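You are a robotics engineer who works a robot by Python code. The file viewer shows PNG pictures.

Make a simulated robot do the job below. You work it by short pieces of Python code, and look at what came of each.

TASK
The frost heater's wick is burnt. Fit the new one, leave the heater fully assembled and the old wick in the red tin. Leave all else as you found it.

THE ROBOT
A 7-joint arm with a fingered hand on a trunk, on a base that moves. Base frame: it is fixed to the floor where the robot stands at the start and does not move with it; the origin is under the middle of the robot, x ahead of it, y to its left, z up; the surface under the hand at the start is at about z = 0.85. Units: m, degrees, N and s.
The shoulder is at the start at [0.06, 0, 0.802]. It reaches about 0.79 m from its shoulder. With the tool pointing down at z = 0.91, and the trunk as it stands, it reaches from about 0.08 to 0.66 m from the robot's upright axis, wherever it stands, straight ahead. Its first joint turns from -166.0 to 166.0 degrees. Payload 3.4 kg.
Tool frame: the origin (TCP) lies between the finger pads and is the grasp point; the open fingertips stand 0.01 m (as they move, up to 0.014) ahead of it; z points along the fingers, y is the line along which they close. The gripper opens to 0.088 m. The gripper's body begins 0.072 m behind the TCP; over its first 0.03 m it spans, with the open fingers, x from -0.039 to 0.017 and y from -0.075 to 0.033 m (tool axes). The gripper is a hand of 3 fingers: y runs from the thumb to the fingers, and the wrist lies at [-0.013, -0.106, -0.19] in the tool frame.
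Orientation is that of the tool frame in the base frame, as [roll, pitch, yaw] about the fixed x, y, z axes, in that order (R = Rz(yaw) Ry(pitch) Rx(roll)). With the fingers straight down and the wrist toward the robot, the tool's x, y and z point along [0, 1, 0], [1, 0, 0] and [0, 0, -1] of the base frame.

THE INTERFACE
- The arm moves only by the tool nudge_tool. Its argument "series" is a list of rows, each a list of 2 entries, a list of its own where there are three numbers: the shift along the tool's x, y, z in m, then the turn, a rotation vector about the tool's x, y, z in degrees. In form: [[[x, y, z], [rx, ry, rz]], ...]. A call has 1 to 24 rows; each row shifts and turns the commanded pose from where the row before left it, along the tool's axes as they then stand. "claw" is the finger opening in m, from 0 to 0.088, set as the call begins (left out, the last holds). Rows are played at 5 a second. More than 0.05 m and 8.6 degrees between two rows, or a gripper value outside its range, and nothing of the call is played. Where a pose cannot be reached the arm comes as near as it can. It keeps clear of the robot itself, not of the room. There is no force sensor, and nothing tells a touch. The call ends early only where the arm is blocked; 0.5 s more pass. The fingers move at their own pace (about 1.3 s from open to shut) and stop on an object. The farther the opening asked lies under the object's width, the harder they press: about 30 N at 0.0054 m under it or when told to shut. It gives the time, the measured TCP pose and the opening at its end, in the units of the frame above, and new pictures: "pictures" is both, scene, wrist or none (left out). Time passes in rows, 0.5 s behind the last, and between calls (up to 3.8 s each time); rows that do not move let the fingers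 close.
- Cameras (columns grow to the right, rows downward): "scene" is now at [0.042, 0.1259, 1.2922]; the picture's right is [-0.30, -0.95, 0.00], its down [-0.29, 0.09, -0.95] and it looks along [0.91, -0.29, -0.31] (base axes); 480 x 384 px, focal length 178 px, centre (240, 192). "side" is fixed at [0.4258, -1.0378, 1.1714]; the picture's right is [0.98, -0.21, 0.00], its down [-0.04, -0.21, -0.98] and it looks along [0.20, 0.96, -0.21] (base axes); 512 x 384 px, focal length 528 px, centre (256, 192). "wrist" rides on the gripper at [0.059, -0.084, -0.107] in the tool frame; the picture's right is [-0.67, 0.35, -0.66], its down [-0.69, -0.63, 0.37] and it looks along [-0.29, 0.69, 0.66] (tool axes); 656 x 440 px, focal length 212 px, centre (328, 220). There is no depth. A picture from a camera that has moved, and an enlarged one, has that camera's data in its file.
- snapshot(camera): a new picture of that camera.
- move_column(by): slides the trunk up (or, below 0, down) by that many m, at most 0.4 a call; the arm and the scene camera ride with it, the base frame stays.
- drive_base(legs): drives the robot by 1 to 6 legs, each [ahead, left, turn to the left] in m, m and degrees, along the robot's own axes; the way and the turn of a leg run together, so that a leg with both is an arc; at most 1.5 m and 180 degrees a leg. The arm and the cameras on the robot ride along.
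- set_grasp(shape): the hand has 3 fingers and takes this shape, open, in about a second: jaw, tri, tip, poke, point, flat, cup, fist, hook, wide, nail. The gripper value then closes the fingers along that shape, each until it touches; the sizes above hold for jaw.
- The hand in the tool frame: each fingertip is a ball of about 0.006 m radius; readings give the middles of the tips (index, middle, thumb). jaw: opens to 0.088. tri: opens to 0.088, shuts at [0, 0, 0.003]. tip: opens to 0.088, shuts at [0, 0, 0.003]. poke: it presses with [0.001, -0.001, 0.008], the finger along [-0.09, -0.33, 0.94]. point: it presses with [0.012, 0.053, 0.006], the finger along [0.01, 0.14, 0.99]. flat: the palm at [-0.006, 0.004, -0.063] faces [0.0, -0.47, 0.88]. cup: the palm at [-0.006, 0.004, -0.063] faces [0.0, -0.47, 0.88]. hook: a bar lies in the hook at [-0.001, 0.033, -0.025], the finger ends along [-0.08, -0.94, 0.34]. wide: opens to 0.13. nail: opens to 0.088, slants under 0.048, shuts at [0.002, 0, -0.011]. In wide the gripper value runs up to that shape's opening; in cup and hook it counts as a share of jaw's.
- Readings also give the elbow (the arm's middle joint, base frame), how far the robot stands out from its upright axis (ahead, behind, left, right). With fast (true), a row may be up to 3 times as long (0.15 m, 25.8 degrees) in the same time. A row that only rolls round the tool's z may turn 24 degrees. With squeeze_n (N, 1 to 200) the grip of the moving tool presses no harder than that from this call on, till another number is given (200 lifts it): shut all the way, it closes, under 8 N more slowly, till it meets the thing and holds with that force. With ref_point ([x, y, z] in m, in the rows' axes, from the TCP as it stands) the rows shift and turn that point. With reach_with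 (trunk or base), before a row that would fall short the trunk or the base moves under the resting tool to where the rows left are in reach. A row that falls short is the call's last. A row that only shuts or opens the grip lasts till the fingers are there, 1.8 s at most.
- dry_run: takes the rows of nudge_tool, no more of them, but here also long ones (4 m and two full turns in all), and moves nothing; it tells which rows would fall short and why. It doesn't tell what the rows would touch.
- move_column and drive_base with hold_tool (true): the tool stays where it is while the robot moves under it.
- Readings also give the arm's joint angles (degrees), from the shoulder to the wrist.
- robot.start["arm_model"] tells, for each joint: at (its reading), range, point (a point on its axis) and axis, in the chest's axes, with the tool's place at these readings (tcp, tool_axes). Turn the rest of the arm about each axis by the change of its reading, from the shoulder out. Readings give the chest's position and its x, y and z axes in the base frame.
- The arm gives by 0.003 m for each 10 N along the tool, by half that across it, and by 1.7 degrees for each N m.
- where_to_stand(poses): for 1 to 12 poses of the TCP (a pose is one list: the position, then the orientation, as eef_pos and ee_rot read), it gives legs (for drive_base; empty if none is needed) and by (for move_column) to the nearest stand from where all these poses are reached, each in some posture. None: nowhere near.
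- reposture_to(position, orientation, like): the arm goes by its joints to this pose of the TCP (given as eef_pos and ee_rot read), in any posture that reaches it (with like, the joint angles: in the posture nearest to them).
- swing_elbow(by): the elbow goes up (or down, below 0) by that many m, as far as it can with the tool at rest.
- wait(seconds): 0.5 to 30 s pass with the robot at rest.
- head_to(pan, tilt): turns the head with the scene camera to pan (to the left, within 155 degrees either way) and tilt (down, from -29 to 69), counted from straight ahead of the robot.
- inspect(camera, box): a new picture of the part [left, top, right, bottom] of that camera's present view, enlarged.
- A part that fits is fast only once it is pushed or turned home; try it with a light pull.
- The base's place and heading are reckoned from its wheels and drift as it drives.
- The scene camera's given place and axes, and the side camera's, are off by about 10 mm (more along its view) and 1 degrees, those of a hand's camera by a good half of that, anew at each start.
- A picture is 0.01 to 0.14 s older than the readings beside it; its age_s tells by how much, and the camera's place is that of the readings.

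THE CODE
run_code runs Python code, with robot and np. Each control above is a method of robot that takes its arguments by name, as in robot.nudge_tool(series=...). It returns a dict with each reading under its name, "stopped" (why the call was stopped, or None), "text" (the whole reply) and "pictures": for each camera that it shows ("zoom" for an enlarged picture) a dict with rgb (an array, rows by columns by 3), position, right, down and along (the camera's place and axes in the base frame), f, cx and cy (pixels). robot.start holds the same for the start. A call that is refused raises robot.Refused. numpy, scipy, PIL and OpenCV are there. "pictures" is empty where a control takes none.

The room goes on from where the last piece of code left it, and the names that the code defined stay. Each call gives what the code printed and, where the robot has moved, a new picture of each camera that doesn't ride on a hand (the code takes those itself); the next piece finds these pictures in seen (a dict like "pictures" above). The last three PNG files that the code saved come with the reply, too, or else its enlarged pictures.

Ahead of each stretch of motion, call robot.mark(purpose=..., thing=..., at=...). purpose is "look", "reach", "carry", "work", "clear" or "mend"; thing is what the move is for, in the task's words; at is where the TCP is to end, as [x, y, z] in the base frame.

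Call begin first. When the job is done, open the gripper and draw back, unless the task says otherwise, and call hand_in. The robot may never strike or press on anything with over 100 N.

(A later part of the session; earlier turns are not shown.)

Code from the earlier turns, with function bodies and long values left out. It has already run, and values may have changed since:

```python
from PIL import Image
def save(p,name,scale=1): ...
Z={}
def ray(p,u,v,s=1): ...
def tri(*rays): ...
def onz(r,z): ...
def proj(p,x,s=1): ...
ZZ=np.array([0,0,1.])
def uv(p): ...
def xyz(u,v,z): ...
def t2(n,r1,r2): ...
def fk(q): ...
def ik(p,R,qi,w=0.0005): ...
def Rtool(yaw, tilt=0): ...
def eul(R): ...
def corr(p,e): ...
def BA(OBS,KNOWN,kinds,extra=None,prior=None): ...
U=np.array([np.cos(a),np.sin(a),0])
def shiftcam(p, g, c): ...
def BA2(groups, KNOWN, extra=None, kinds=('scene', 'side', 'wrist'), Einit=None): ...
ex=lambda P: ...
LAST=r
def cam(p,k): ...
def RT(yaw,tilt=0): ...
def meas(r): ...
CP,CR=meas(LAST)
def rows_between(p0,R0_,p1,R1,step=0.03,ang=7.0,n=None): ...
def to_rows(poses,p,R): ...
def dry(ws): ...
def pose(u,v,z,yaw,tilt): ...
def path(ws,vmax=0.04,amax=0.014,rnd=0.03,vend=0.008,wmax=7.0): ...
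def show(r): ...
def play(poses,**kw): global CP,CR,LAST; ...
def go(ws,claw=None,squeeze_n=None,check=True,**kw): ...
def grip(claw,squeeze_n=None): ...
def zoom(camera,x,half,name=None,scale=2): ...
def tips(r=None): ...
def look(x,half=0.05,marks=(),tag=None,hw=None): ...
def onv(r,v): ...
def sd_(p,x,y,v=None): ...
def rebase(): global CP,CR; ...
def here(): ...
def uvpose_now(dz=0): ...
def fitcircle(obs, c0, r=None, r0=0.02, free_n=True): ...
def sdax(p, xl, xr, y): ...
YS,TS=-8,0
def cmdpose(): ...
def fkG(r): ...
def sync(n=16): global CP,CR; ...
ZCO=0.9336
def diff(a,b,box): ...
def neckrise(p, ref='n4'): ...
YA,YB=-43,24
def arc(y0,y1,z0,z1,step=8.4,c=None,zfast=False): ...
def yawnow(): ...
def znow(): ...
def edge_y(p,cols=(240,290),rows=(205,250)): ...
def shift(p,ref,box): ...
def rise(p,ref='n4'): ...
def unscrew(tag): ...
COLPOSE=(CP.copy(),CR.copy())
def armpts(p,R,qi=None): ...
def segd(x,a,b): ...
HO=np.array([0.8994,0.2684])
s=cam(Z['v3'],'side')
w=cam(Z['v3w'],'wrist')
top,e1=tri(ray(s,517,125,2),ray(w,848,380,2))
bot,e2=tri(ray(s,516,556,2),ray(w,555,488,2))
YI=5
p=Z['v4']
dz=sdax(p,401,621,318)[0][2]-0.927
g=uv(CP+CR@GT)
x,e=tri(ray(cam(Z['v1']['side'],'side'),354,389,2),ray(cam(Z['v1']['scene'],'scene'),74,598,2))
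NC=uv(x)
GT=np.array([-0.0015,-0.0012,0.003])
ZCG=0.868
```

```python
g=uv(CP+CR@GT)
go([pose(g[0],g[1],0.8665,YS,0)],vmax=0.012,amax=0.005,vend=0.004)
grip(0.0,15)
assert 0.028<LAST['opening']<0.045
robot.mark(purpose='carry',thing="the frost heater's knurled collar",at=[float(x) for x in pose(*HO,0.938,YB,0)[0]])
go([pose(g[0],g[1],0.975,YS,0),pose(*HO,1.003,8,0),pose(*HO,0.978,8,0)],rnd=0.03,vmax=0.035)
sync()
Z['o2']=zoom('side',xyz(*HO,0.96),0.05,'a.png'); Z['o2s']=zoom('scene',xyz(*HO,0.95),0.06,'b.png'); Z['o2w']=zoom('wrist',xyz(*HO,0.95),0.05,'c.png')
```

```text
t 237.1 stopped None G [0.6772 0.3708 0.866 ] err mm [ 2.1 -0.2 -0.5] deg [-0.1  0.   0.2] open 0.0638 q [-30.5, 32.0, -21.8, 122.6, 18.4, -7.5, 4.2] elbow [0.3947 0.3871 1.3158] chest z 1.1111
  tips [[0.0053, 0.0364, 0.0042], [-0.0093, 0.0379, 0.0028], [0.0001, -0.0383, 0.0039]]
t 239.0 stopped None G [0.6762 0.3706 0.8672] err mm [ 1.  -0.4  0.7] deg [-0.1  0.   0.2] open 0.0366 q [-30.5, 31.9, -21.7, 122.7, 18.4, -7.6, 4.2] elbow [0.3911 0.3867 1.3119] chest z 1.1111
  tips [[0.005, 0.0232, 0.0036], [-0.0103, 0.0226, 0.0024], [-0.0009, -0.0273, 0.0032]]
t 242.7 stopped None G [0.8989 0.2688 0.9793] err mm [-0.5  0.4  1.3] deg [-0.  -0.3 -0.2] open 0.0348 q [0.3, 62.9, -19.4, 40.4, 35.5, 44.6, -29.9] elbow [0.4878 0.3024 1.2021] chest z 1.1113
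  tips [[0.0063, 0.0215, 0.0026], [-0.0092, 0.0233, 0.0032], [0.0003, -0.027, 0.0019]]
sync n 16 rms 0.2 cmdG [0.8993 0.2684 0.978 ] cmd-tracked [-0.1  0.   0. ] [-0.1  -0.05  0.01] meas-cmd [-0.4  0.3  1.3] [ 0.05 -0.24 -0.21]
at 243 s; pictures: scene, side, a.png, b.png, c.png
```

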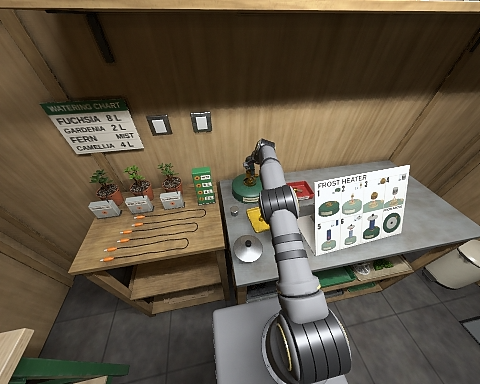

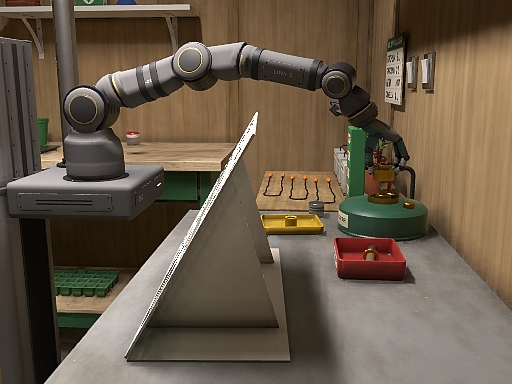

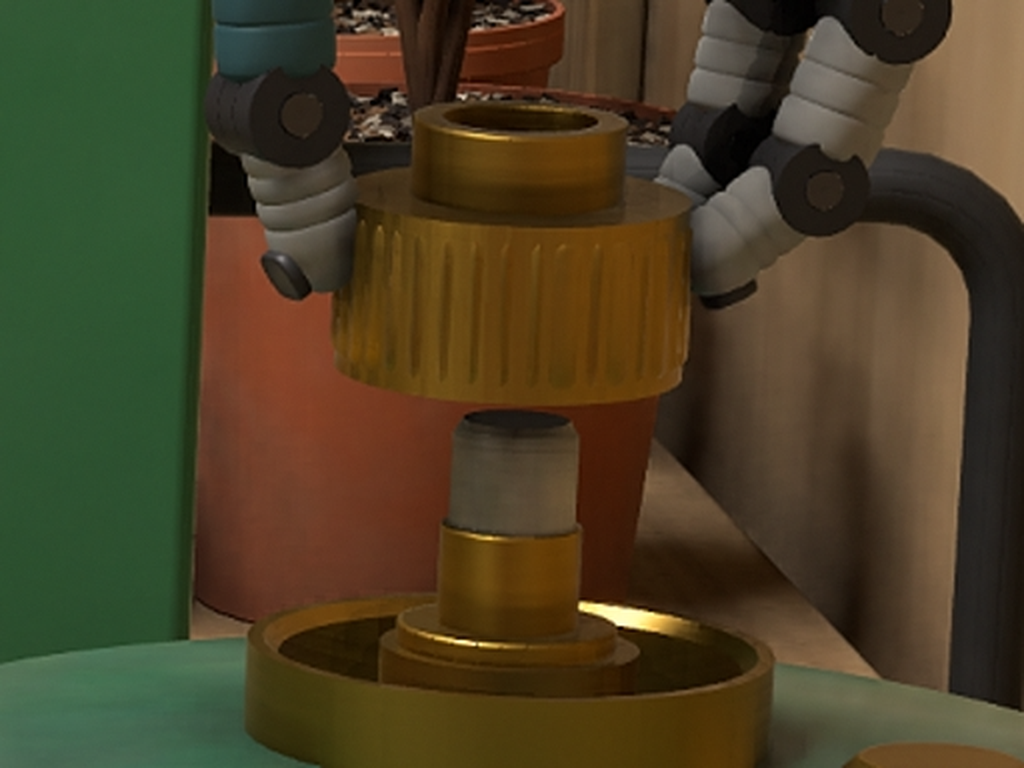

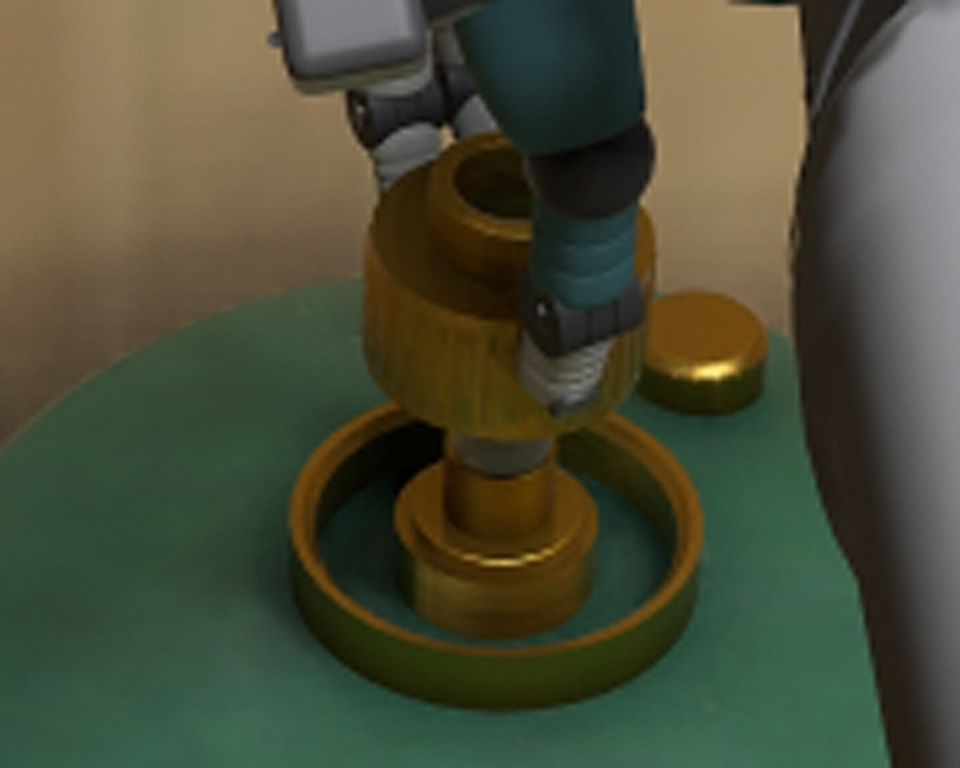

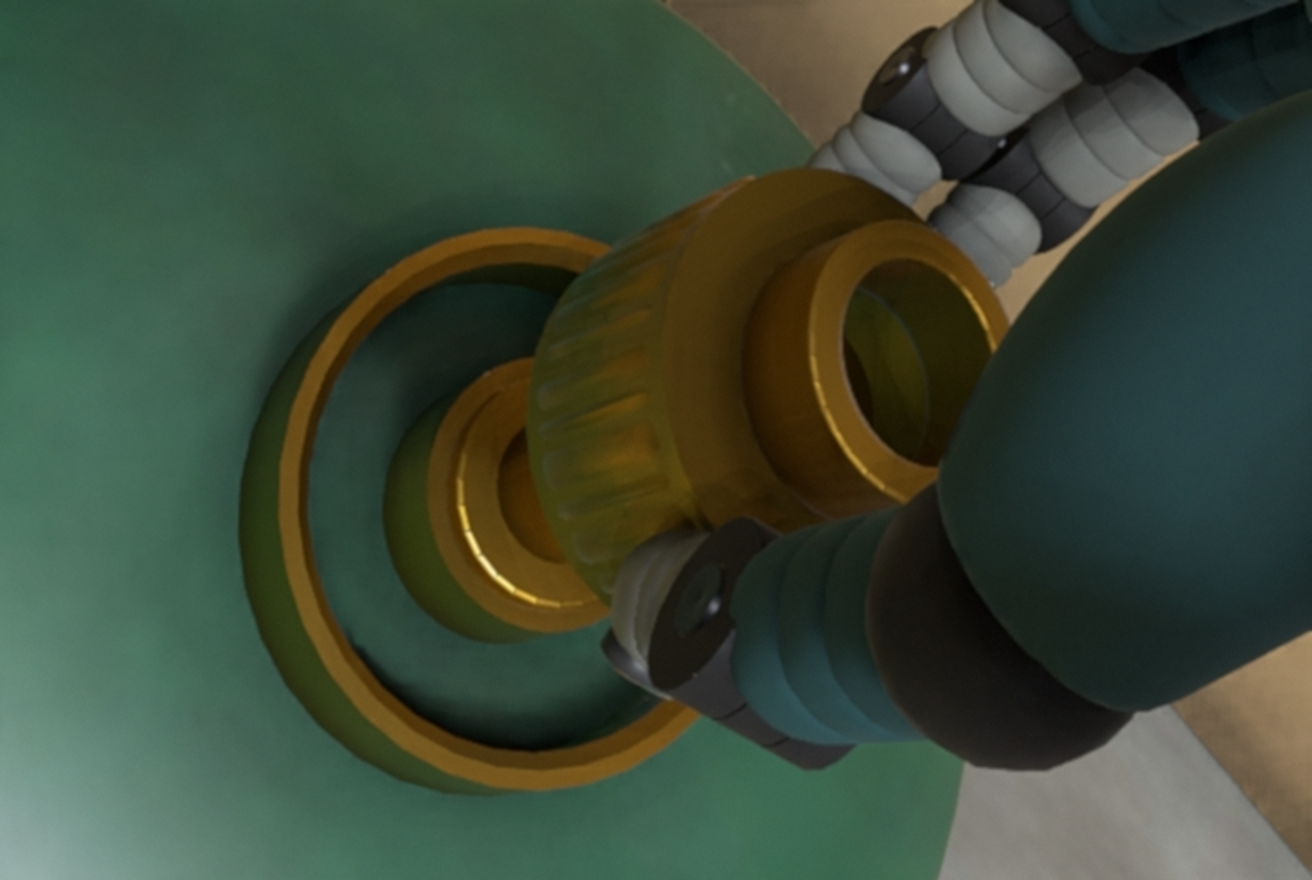

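```python
p=Z['o2']; print(sdax(p,334,684,372),sdax(p,414,627,118),sdax(p,379,640,644))
s=cam(Z['o2s'],'scene')
def scv(p,x,y,z): return uv(onz(ray(cam(p,'scene'),x,y,2),z))
print(scv(Z['o2s'],505.5,347,0.9635),scv(Z['o2s'],512.5,240,0.986),scv(Z['o2s'],497,520,0.927))
zb=sdax(p,414,627,118)[0][2]-0.033; print(zb)
g=uv(CP+CR@GT); CX=np.array([g[0]+0.0009,g[1]+0.0005])
zthr=g[2]-(zb-0.9212); print(zthr)
go([pose(*CX,g[2]-0.008,11,0),pose(*CX,zthr+0.012,YB-2,0),pose(*CX,zthr-0.0005,YB,0)],vmax=0.006,amax=0.002,vend=0.003,rnd=0.003,wmax=4)
Z['o3']=zoom('side',xyz(0.8987,0.2686,0.945),0.045,'a.png'); Z['o3w']=zoom('wrist',xyz(*HO,0.94),0.05,'c.png'); Z['o3s']=zoom('scene',xyz(*HO,0.94),0.06,'b.png')
print(rise(Z['o3']))
```

```text
(array([0.8975, 0.2687, 0.9632]), 0.022) (array([0.8975, 0.2687, 0.9964]), 0.0133) (array([0.8992, 0.2687, 0.9272]), 0.0165)
[0.898  0.2689 0.9635] [0.8964 0.2691 0.986 ] [0.8987 0.2685 0.927 ]
0.9634104716628754
0.9358079583102772
t 245.5 stopped None G [0.901  0.2686 0.9369] err mm [ 0.8 -0.3  1.6] deg [-0.1 -0.1  0. ] open 0.0357 q [7.4, 75.3, -11.4, 24.1, 37.7, 52.6, -47.0] elbow [0.4987 0.2786 1.1433] chest z 1.1113
  tips [[0.0048, 0.0218, 0.0033], [-0.0092, 0.0233, 0.0032], [0.0, -0.0262, 0.0027]]
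(4.36, array([ 0.4 , -0.01]))
at 246 s; pictures: scene, side, a.png, c.png, b.png
```

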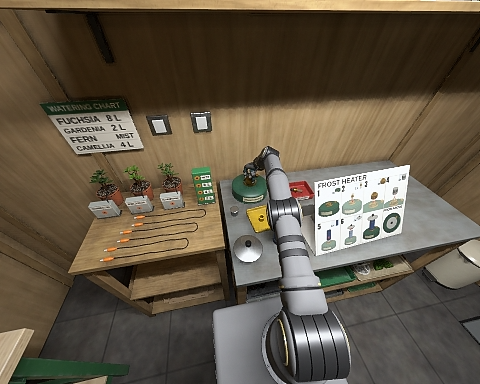

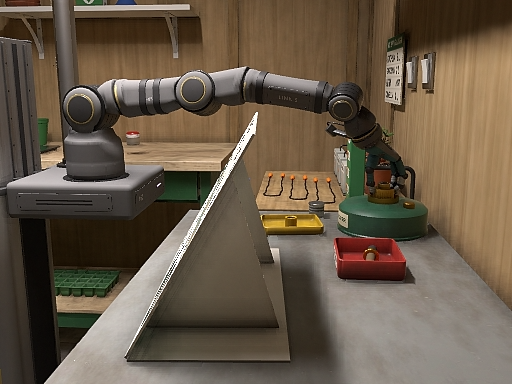

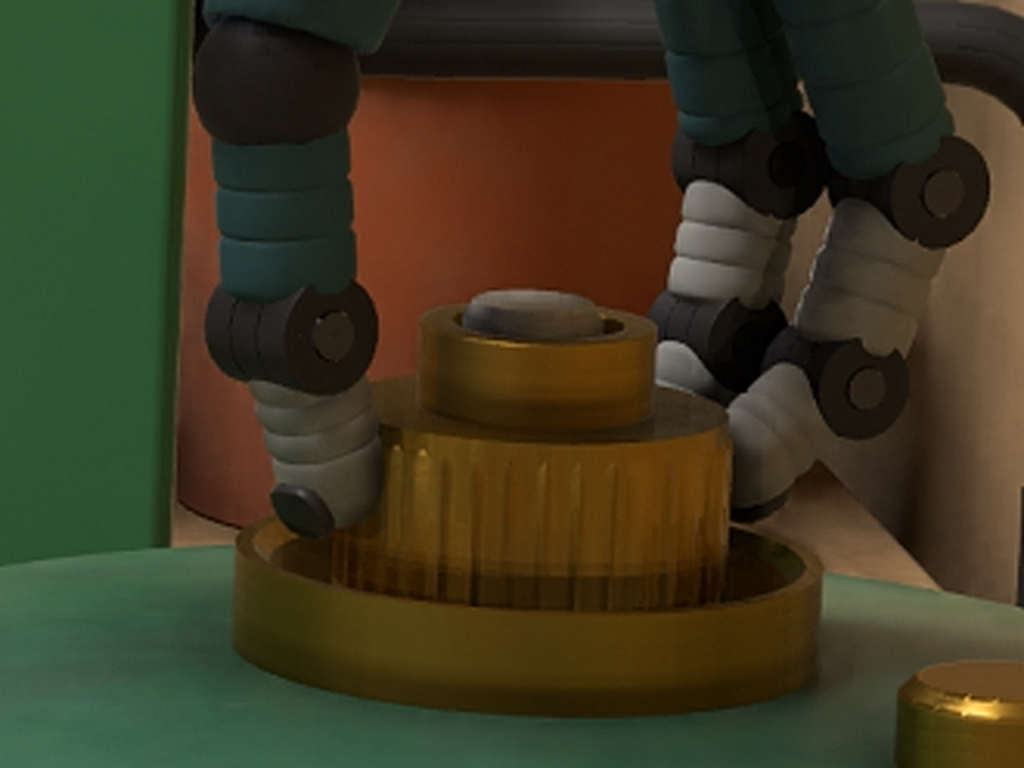

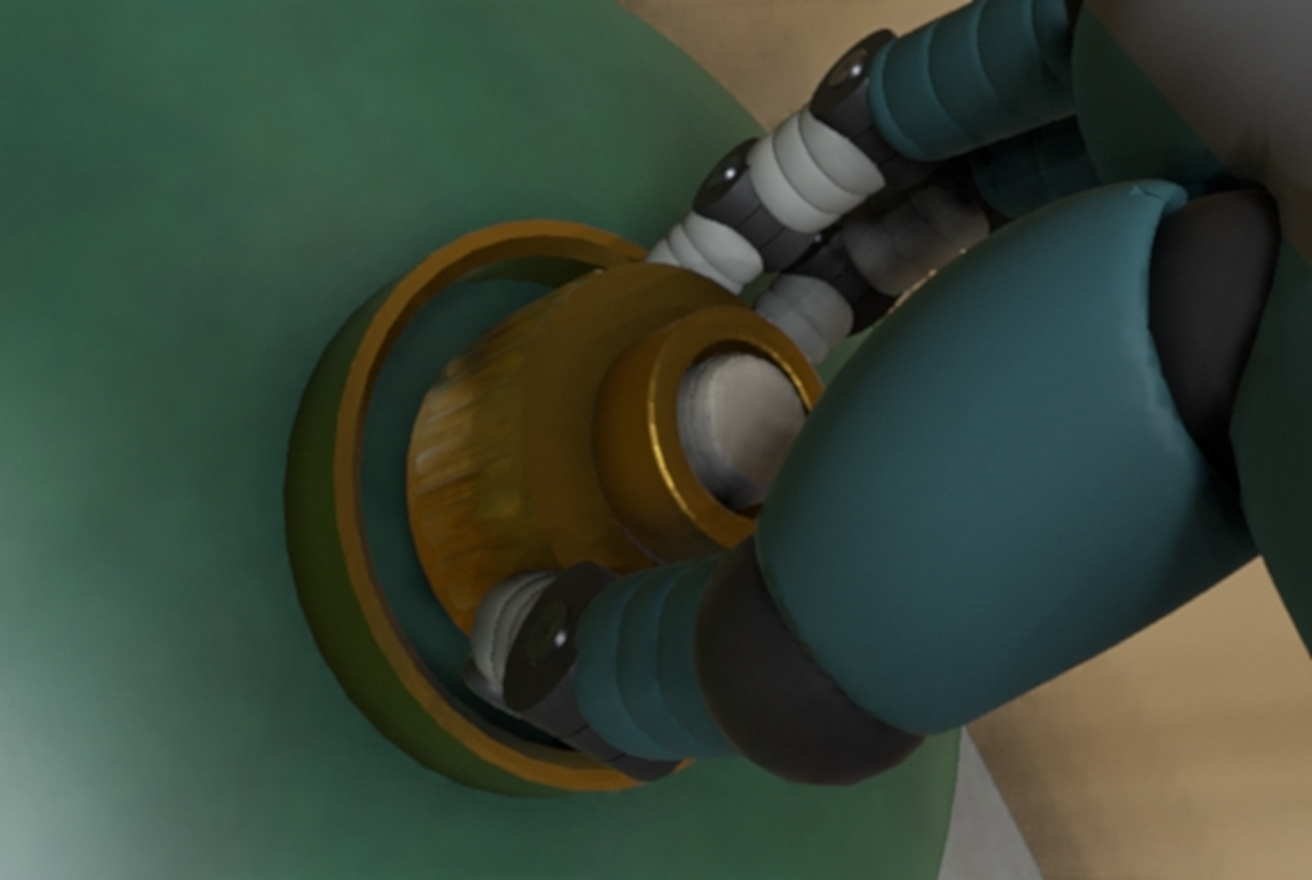

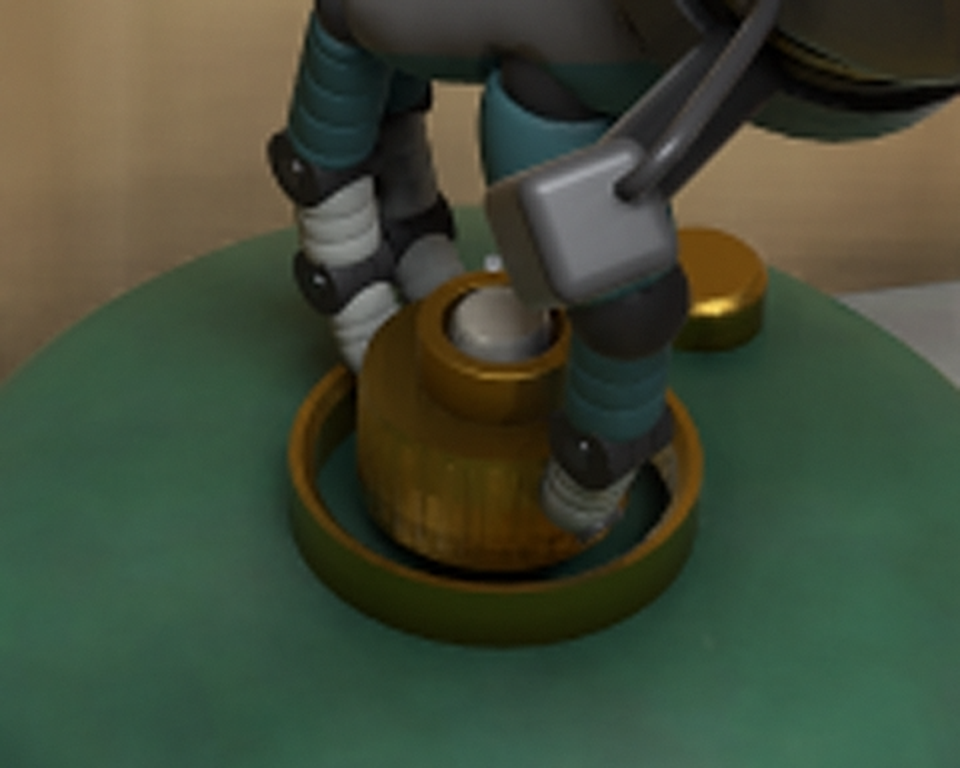

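```python
robot.mark(purpose='work',thing="the frost heater's knurled collar",at=[float(x) for x in pose(*HO,0.9336,YA,0)[0]])
sync(); g=uv(CP+CR@GT)
HX=np.array([0.8996,0.2686])
play(arc(yawnow(),YA,g[2],g[2]-0.0008))
Z['s1']=zoom('side',xyz(0.8987,0.2686,0.945),0.045,'a.png'); a_,s_=rise(Z['s1']); print(a_,s_)
TS_=[a_]
sync(12)
```

```text
sync n 16 rms 0.23 cmdG [0.9001 0.2692 0.9358] cmd-tracked [-0.1  0.3  0.5] [-0.02 -0.02 -0.01] meas-cmd [ 0.9 -0.6  1.1] [-0.07 -0.09  0.01]
t 248.3 stopped None G [0.8999 0.2688 0.9372] err mm [0.3 0.2 2.2] deg [ 0.  -0.2  0.3] open 0.0356 q [-13.0, 78.6, -50.4, 27.4, 24.6, 54.4, 44.4] elbow [0.5037 0.3472 1.1394] chest z 1.1113
  tips [[0.0068, 0.0231, 0.0027], [-0.0076, 0.0238, 0.0033], [0.001, -0.0258, 0.0024]]
4.07 [ 0.56 -0.04]
sync n 12 rms 0.23 cmdG [0.8991 0.2678 0.9346] cmd-tracked [-0.4 -0.8 -0.3] [ 0.03  0.02 -0.03] meas-cmd [0.8 1.  2.6] [-0.02 -0.25  0.32]
at 248 s; pictures: scene, side, a.png
```

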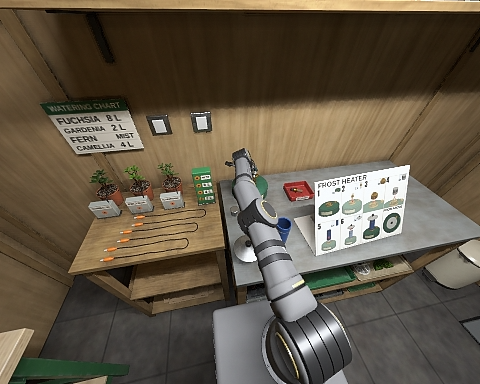

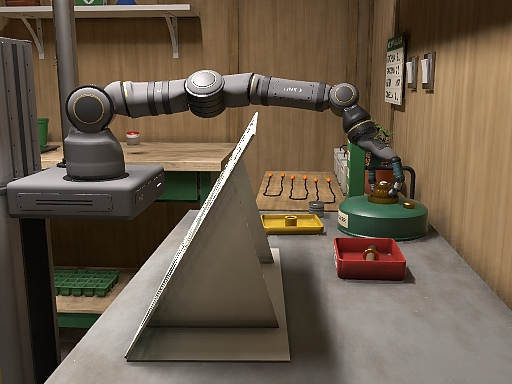

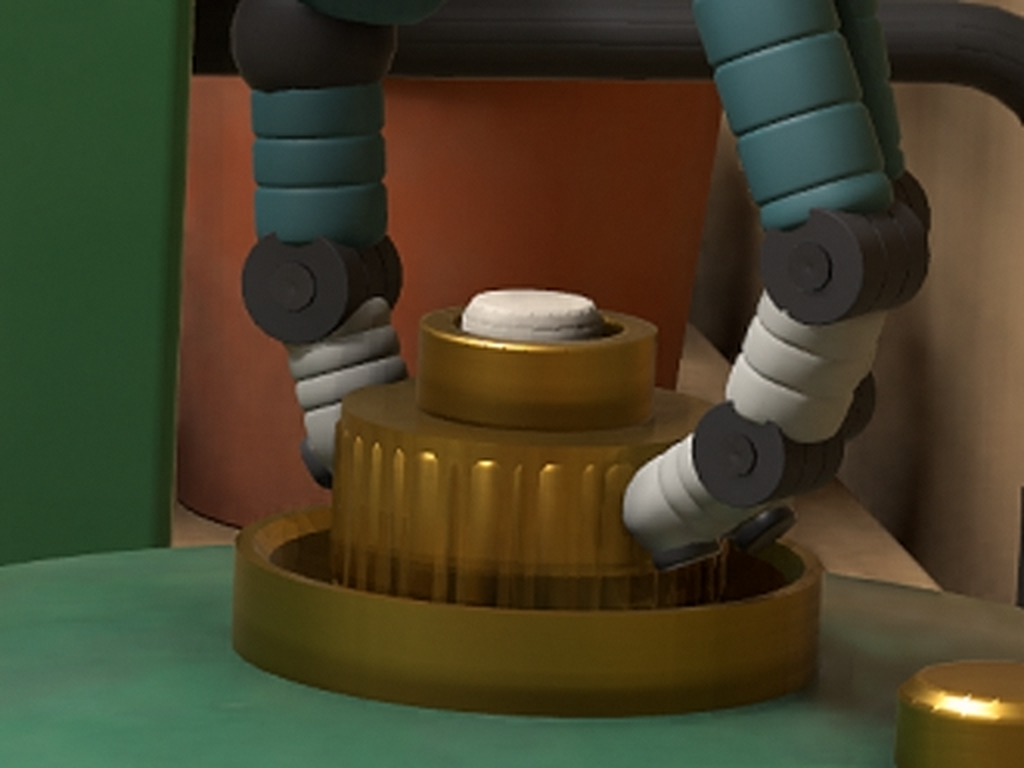

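```python
def screw(tag,y0=None,y1=None,sq=18):
    y0=YB if y0 is None else y0; y1=YA if y1 is None else y1
    zg=ZCO+0.0002+max(TS_[-1],0)/1000*0.85
    play([(CP,CR)]+arc(yawnow(),y0,znow(),zg,zfast=True),claw=0.055)
    grip(0.0,sq)
    play(arc(y0,y1,zg,zg-0.0004*(y0-y1)/67))
    Z[tag]=zoom('side',xyz(0.8987,0.2686,0.945),0.045,'a.png'); a_,s_=rise(Z[tag]); TS_.append(a_); print('RISE',a_,s_); sync(12)
    return s_
import io,contextlib
for i in range(2,9):
    buf=io.StringIO()
    with contextlib.redirect_stdout(buf): s_=screw('s%d'%i)
    L=buf.getvalue().split('\n'); print(L[4][:95],'|',L[6],'|',L[7][20:90])
    if not 0.15<TS_[-2]-TS_[-1]<0.4 or abs(s_[0]-0.5)>1: break
```

```text
t 256.4 stopped None G [0.9009 0.2694 0.9374] err mm [1.3 0.9 0.5] deg [-0.1 -0.1  0.2] open 0. | RISE 3.83 [ 0.56 -0.04] | mdG [0.9001 0.2688 0.9373] cmd-tracked [0.5 0.2 0.5] [-0.03  0.02  0.0
t 264.1 stopped None G [0.9008 0.269  0.9364] err mm [ 1.2  0.4 -0.3] deg [ 0.1 -0.3  0.2] open | RISE 3.58 [ 0.54 -0.04] | dG [0.8995 0.2683 0.9368] cmd-tracked [-0.1 -0.3  0.1] [ 0.02 -0.03  0
t 271.9 stopped None G [0.899  0.2674 0.9375] err mm [-0.6 -1.2  1.1] deg [0.  0.1 0.1] open 0. | RISE 3.29 [ 0.55 -0.04] | mdG [0.8996 0.2679 0.9372] cmd-tracked [ 0.  -0.7  0.7] [-0.02  0.13 -
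t 279.7 stopped None G [0.9014 0.2679 0.9364] err mm [ 1.8 -0.7  0.2] deg [-0.  -0.4  0.2] open | RISE 3.01 [ 0.52 -0.04] | mdG [0.8999 0.2679 0.936 ] cmd-tracked [ 0.3 -0.7 -0.2] [-0.05 -0.13  
t 287.8 stopped None G [0.9007 0.2689 0.9367] err mm [1.1 0.3 0.7] deg [-0.2 -0.   0.1] open 0. | RISE 2.74 [ 0.52 -0.04] | mdG [0.8999 0.2686 0.9369] cmd-tracked [ 0.3 -0.   0.9] [ 0.08  0.03 -
t 295.7 stopped None G [0.9017 0.2682 0.936 ] err mm [ 2.1 -0.4  0.3] deg [ 0.  -0.2  0.1] open | RISE 2.46 [ 0.49 -0.03] | mdG [0.8993 0.2682 0.9364] cmd-tracked [-0.3 -0.4  0.7] [-0.1  -0.01  
t 303.7 stopped None G [0.8997 0.2682 0.9347] err mm [ 0.1 -0.4 -0.8] deg [0.2 0.  0.1] open 0. | RISE 2.23 [ 0.48 -0.02] | mdG [0.8996 0.2683 0.9355] cmd-tracked [-0.  -0.3  0. ] [-0.01  0.05
at 304 s; pictures: scene, side, a.png
```

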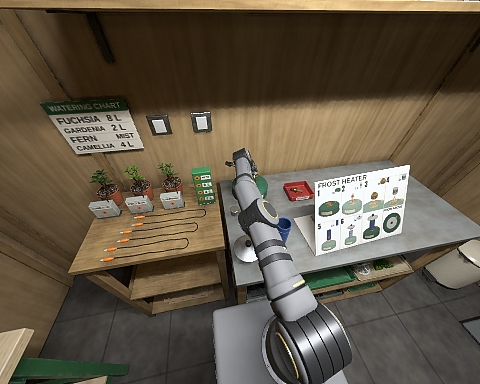

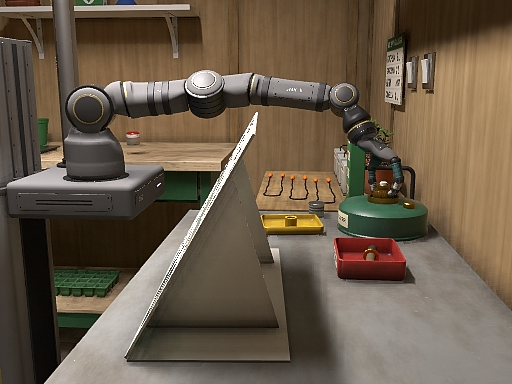

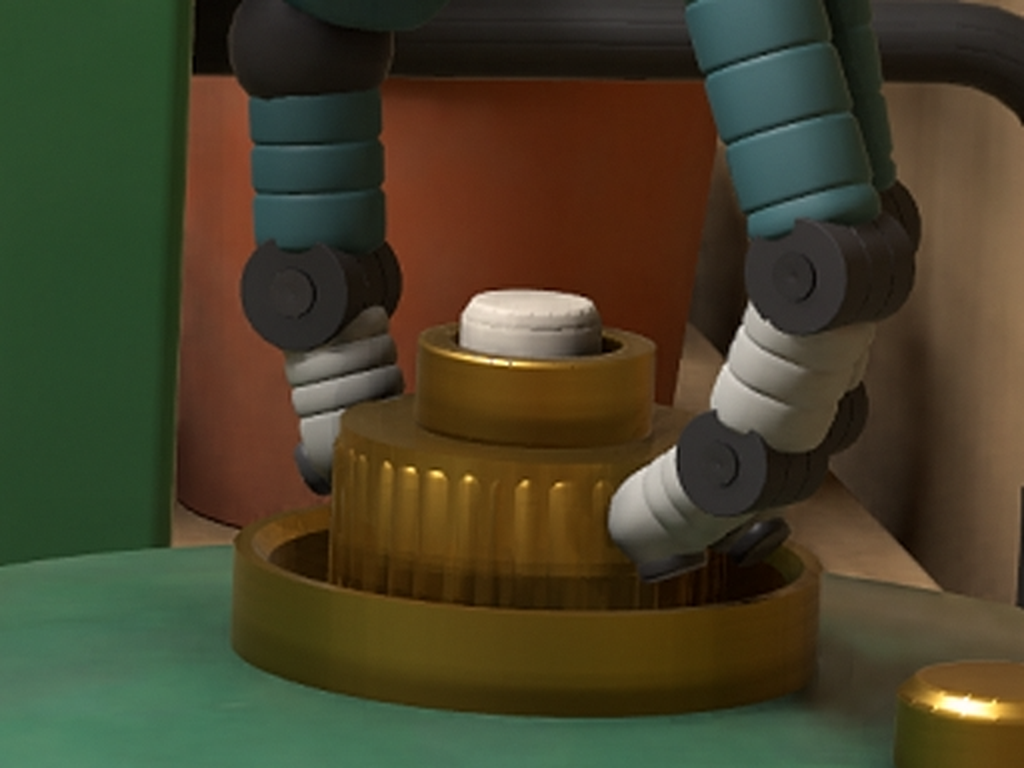

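```python
for i in range(9,17):
    buf=io.StringIO()
    with contextlib.redirect_stdout(buf): s_=screw('s%d'%i)
    L=buf.getvalue().split('\n'); print(i,L[4][:95],'|',L[6])
    if not 0.15<TS_[-2]-TS_[-1]<0.4 or abs(s_[0]-0.5)>1 or TS_[-1]<0.3: break
```

```text
9 t 311.4 stopped None G [0.901  0.2703 0.9351] err mm [ 1.4  1.7 -0.2] deg [-0.1 -0.2  0.2] open | RISE 1.93 [ 0.49 -0.02]
10 t 319.2 stopped None G [0.9013 0.2685 0.9347] err mm [ 1.7 -0.1 -0.3] deg [ 0.1 -0.1  0.2] open | RISE 1.67 [ 0.46 -0.02]
11 t 326.9 stopped None G [0.8999 0.2681 0.9357] err mm [ 0.2 -0.5  0.9] deg [-0.2 -0.3 -0.3] open | RISE 1.39 [ 0.44 -0.02]
12 t 334.6 stopped None G [0.9006 0.268  0.9348] err mm [ 1.  -0.6  0.2] deg [-0.1 -0.  -0.1] open | RISE 1.12 [ 0.42 -0.01]
13 t 342.2 stopped None G [0.8996 0.2688 0.9344] err mm [0.  0.2 0. ] deg [0.1 0.1 0.1] open 0.034 | RISE 0.85 [ 0.42 -0.01]
14 t 350.2 stopped None G [0.9008 0.269  0.9336] err mm [ 1.2  0.4 -0.5] deg [-0.2 -0.   0.3] open | RISE 0.56 [ 0.4  -0.01]
15 t 358.4 stopped None G [0.9004 0.2689 0.935 ] err mm [0.8 0.3 1.1] deg [-0.1  0.1  0.2] open 0. | RISE 0.34 [ 0.42 -0.01]
16 t 366.2 stopped None G [0.9007 0.269  0.9337] err mm [1.1 0.4 0. ] deg [-0.3 -0.2 -0. ] open 0. | RISE 0.08 [ 0.39 -0.  ]
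at 366 s; pictures: scene, side, a.png
```

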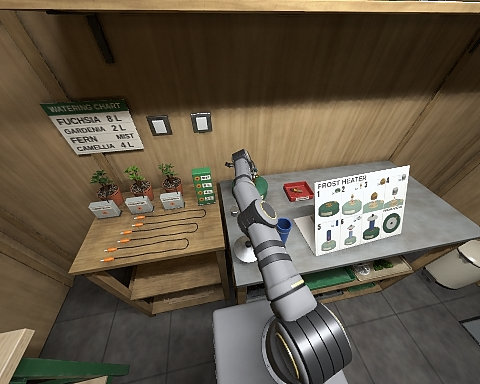

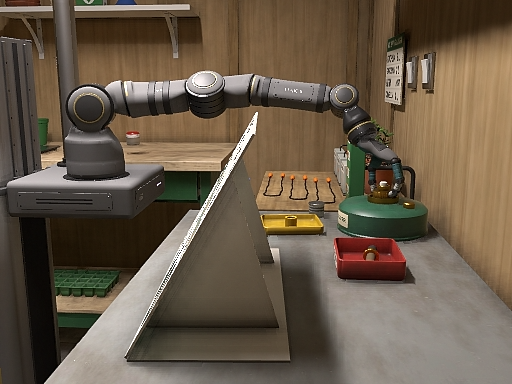

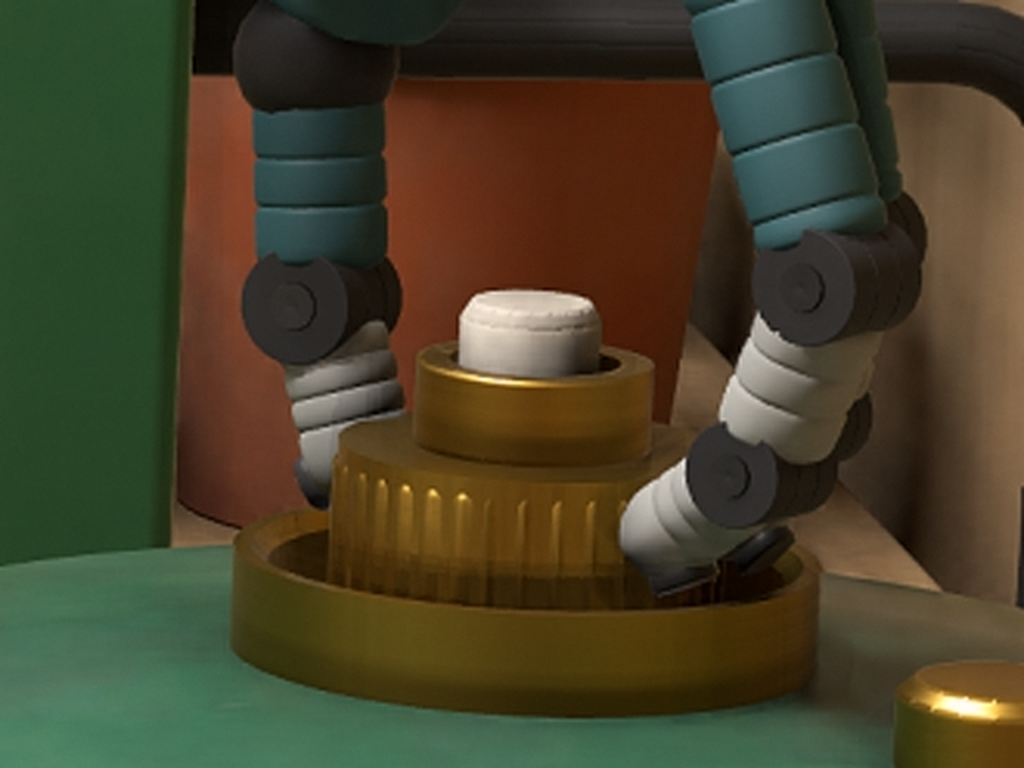

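```python
Z['s16t']=zoom('side',xyz(0.8987,0.2686,0.91),0.08)
s_=screw('s17',y0=-10,y1=-37,sq=22)
Z['s17t']=zoom('side',xyz(0.8987,0.2686,0.91),0.08)
Image.fromarray(np.vstack([Z[k]['rgb'][150:310,150:380] for k in ('n5','s16','s17')])).resize((690,1440),Image.LANCZOS).save('b.png')
Image.fromarray(np.vstack([Z['s16t']['rgb'],Z['s17t']['rgb']])).resize((768,1152),Image.LANCZOS).save('c.png')
```

```text
t 369.0 stopped None G [0.8994 0.2693 0.9335] err mm [-0.2  0.7 -0.4] deg [-0.1 -0.   0. ] open 0.0555 q [-8.0, 65.9, -29.0, 46.9, 31.5, 35.4, -6.3] elbow [0.4929 0.3349 1.1957] chest z 1.1135
  tips [[0.0053, 0.0344, 0.0043], [-0.0084, 0.0331, 0.004], [0.0003, -0.0348, 0.0025]]
t 370.4 stopped None G [0.8993 0.2693 0.9338] err mm [-0.3  0.7 -0.1] deg [-0.1  0.  -0. ] open 0.0368 q [-8.0, 66.0, -29.1, 46.7, 31.5, 35.4, -6.1] elbow [0.4944 0.3307 1.1923] chest z 1.1135
  tips [[0.0051, 0.0228, 0.0037], [-0.0091, 0.0245, 0.0035], [0.0005, -0.0257, 0.0019]]
t 372.0 stopped None G [0.9001 0.271  0.9323] err mm [ 0.5  2.4 -1.4] deg [-0.1 -0.1  0.1] open 0.0345 q [-15.0, 75.2, -47.5, 35.8, 25.5, 47.6, 35.7] elbow [0.5022 0.3543 1.1576] chest z 1.1121
  tips [[0.0051, 0.0228, 0.0037], [-0.0091, 0.0245, 0.0035], [0.0, -0.0254, 0.0017]]
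RISE -0.04 [ 0.35 -0.01]
sync n 12 rms 0.21 cmdG [0.8995 0.2686 0.9343] cmd-tracked [-0.1  0.   0.6] [-0.03  0.08 -0.01] meas-cmd [ 0.6  2.4 -2. ] [-0.05 -0.14  0.11]
at 372 s; pictures: scene, side, a.png, b.png, c.png
```

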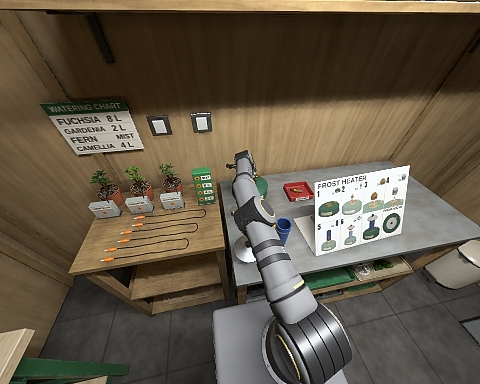

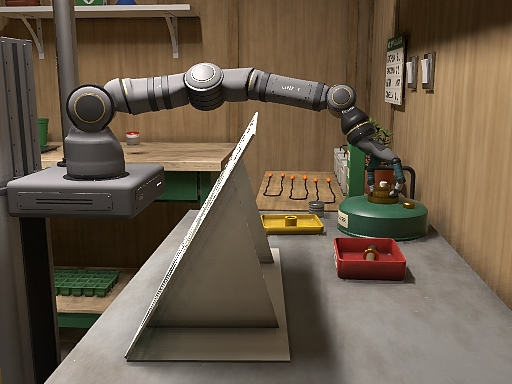

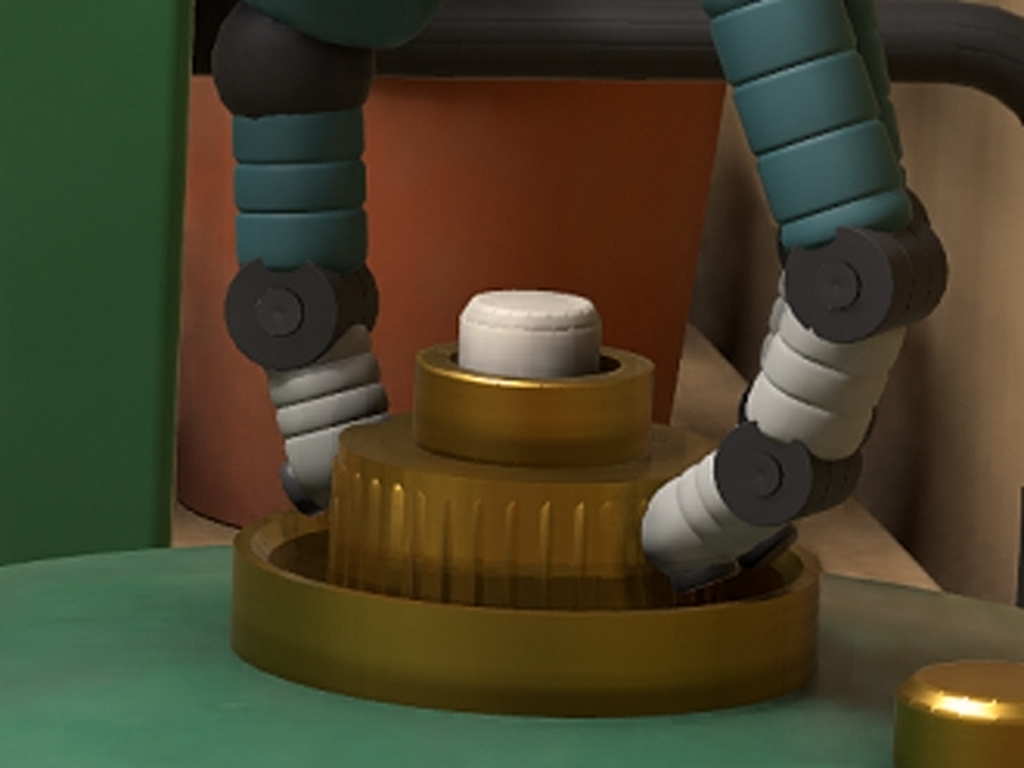

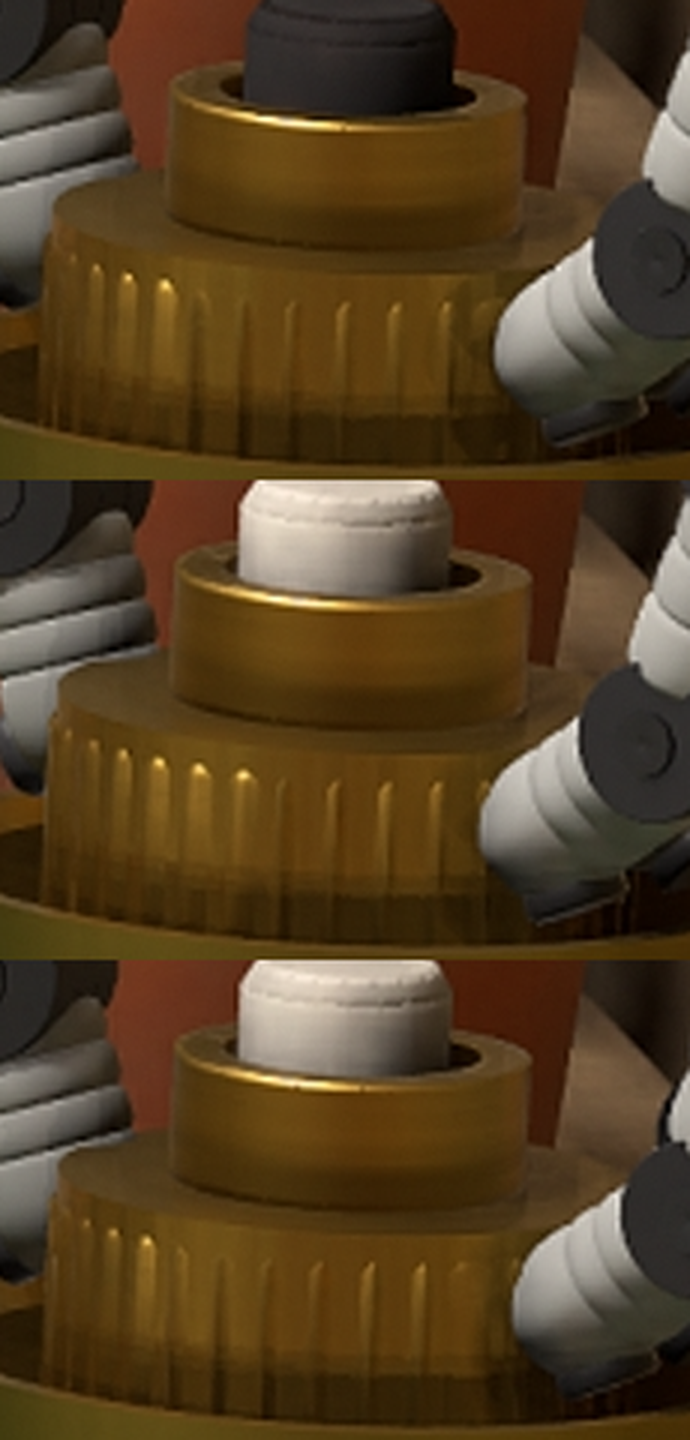

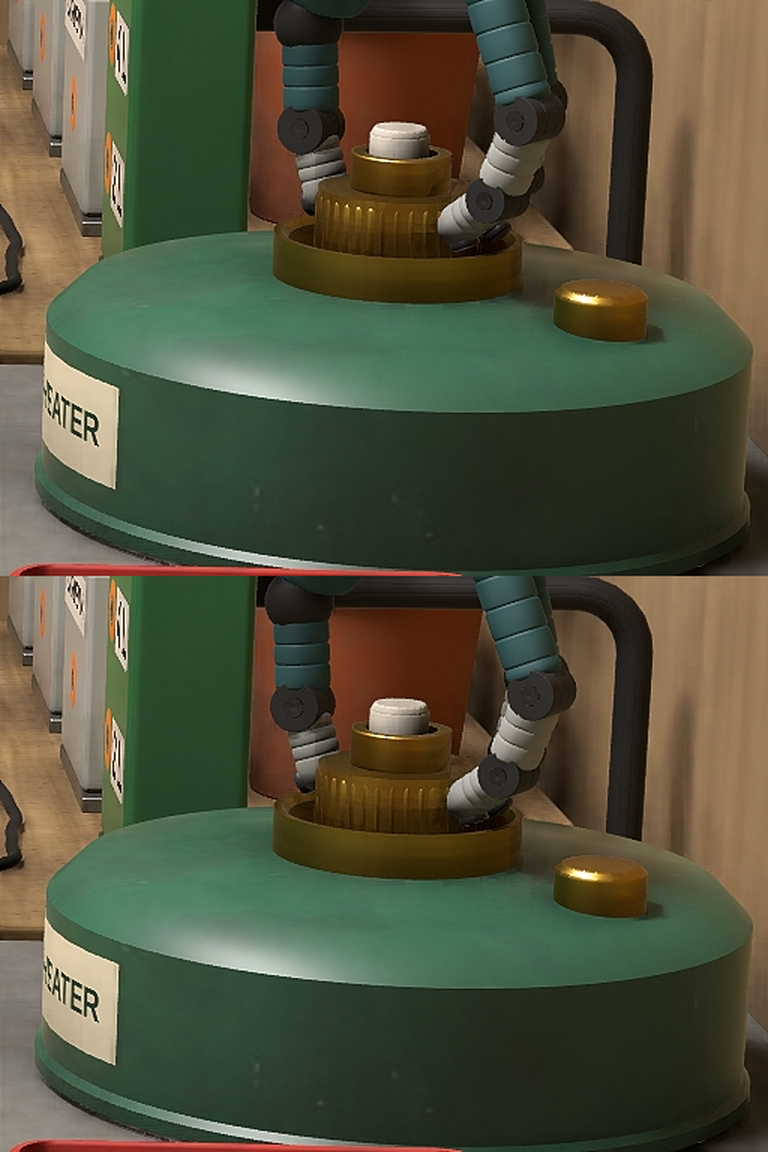

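```python
play(arc(yawnow(),-44,znow(),znow()-0.0002,step=4))
Z['s18']=zoom('side',xyz(0.8987,0.2686,0.945),0.045,'a.png'); print(rise(Z['s18']))
Z['s18t']=zoom('side',xyz(0.8987,0.2686,0.91),0.08)
Image.fromarray(np.vstack([Z[k]['rgb'][150:310,150:380] for k in ('n5','s17','s18')])).resize((690,1440),Image.LANCZOS).save('b.png')
Image.fromarray(np.vstack([Z['s17t']['rgb'],Z['s18t']['rgb']])).resize((768,1152),Image.LANCZOS).save('c.png')
```

```text
t 373.0 stopped None G [0.901  0.2698 0.9327] err mm [ 1.4  1.2 -1.4] deg [-0.2 -0.1 -0.1] open 0.0325 q [-12.1, 80.1, -50.7, 24.6, 23.9, 55.9, 46.7] elbow [0.5022 0.3427 1.1367] chest z 1.1121
  tips [[0.0051, 0.0228, 0.0037], [-0.0088, 0.0234, 0.003], [0.0, -0.0254, 0.0017]]
(-0.07, array([0.37, 0.  ]))
at 373 s; pictures: scene, side, a.png, b.png, c.png
```

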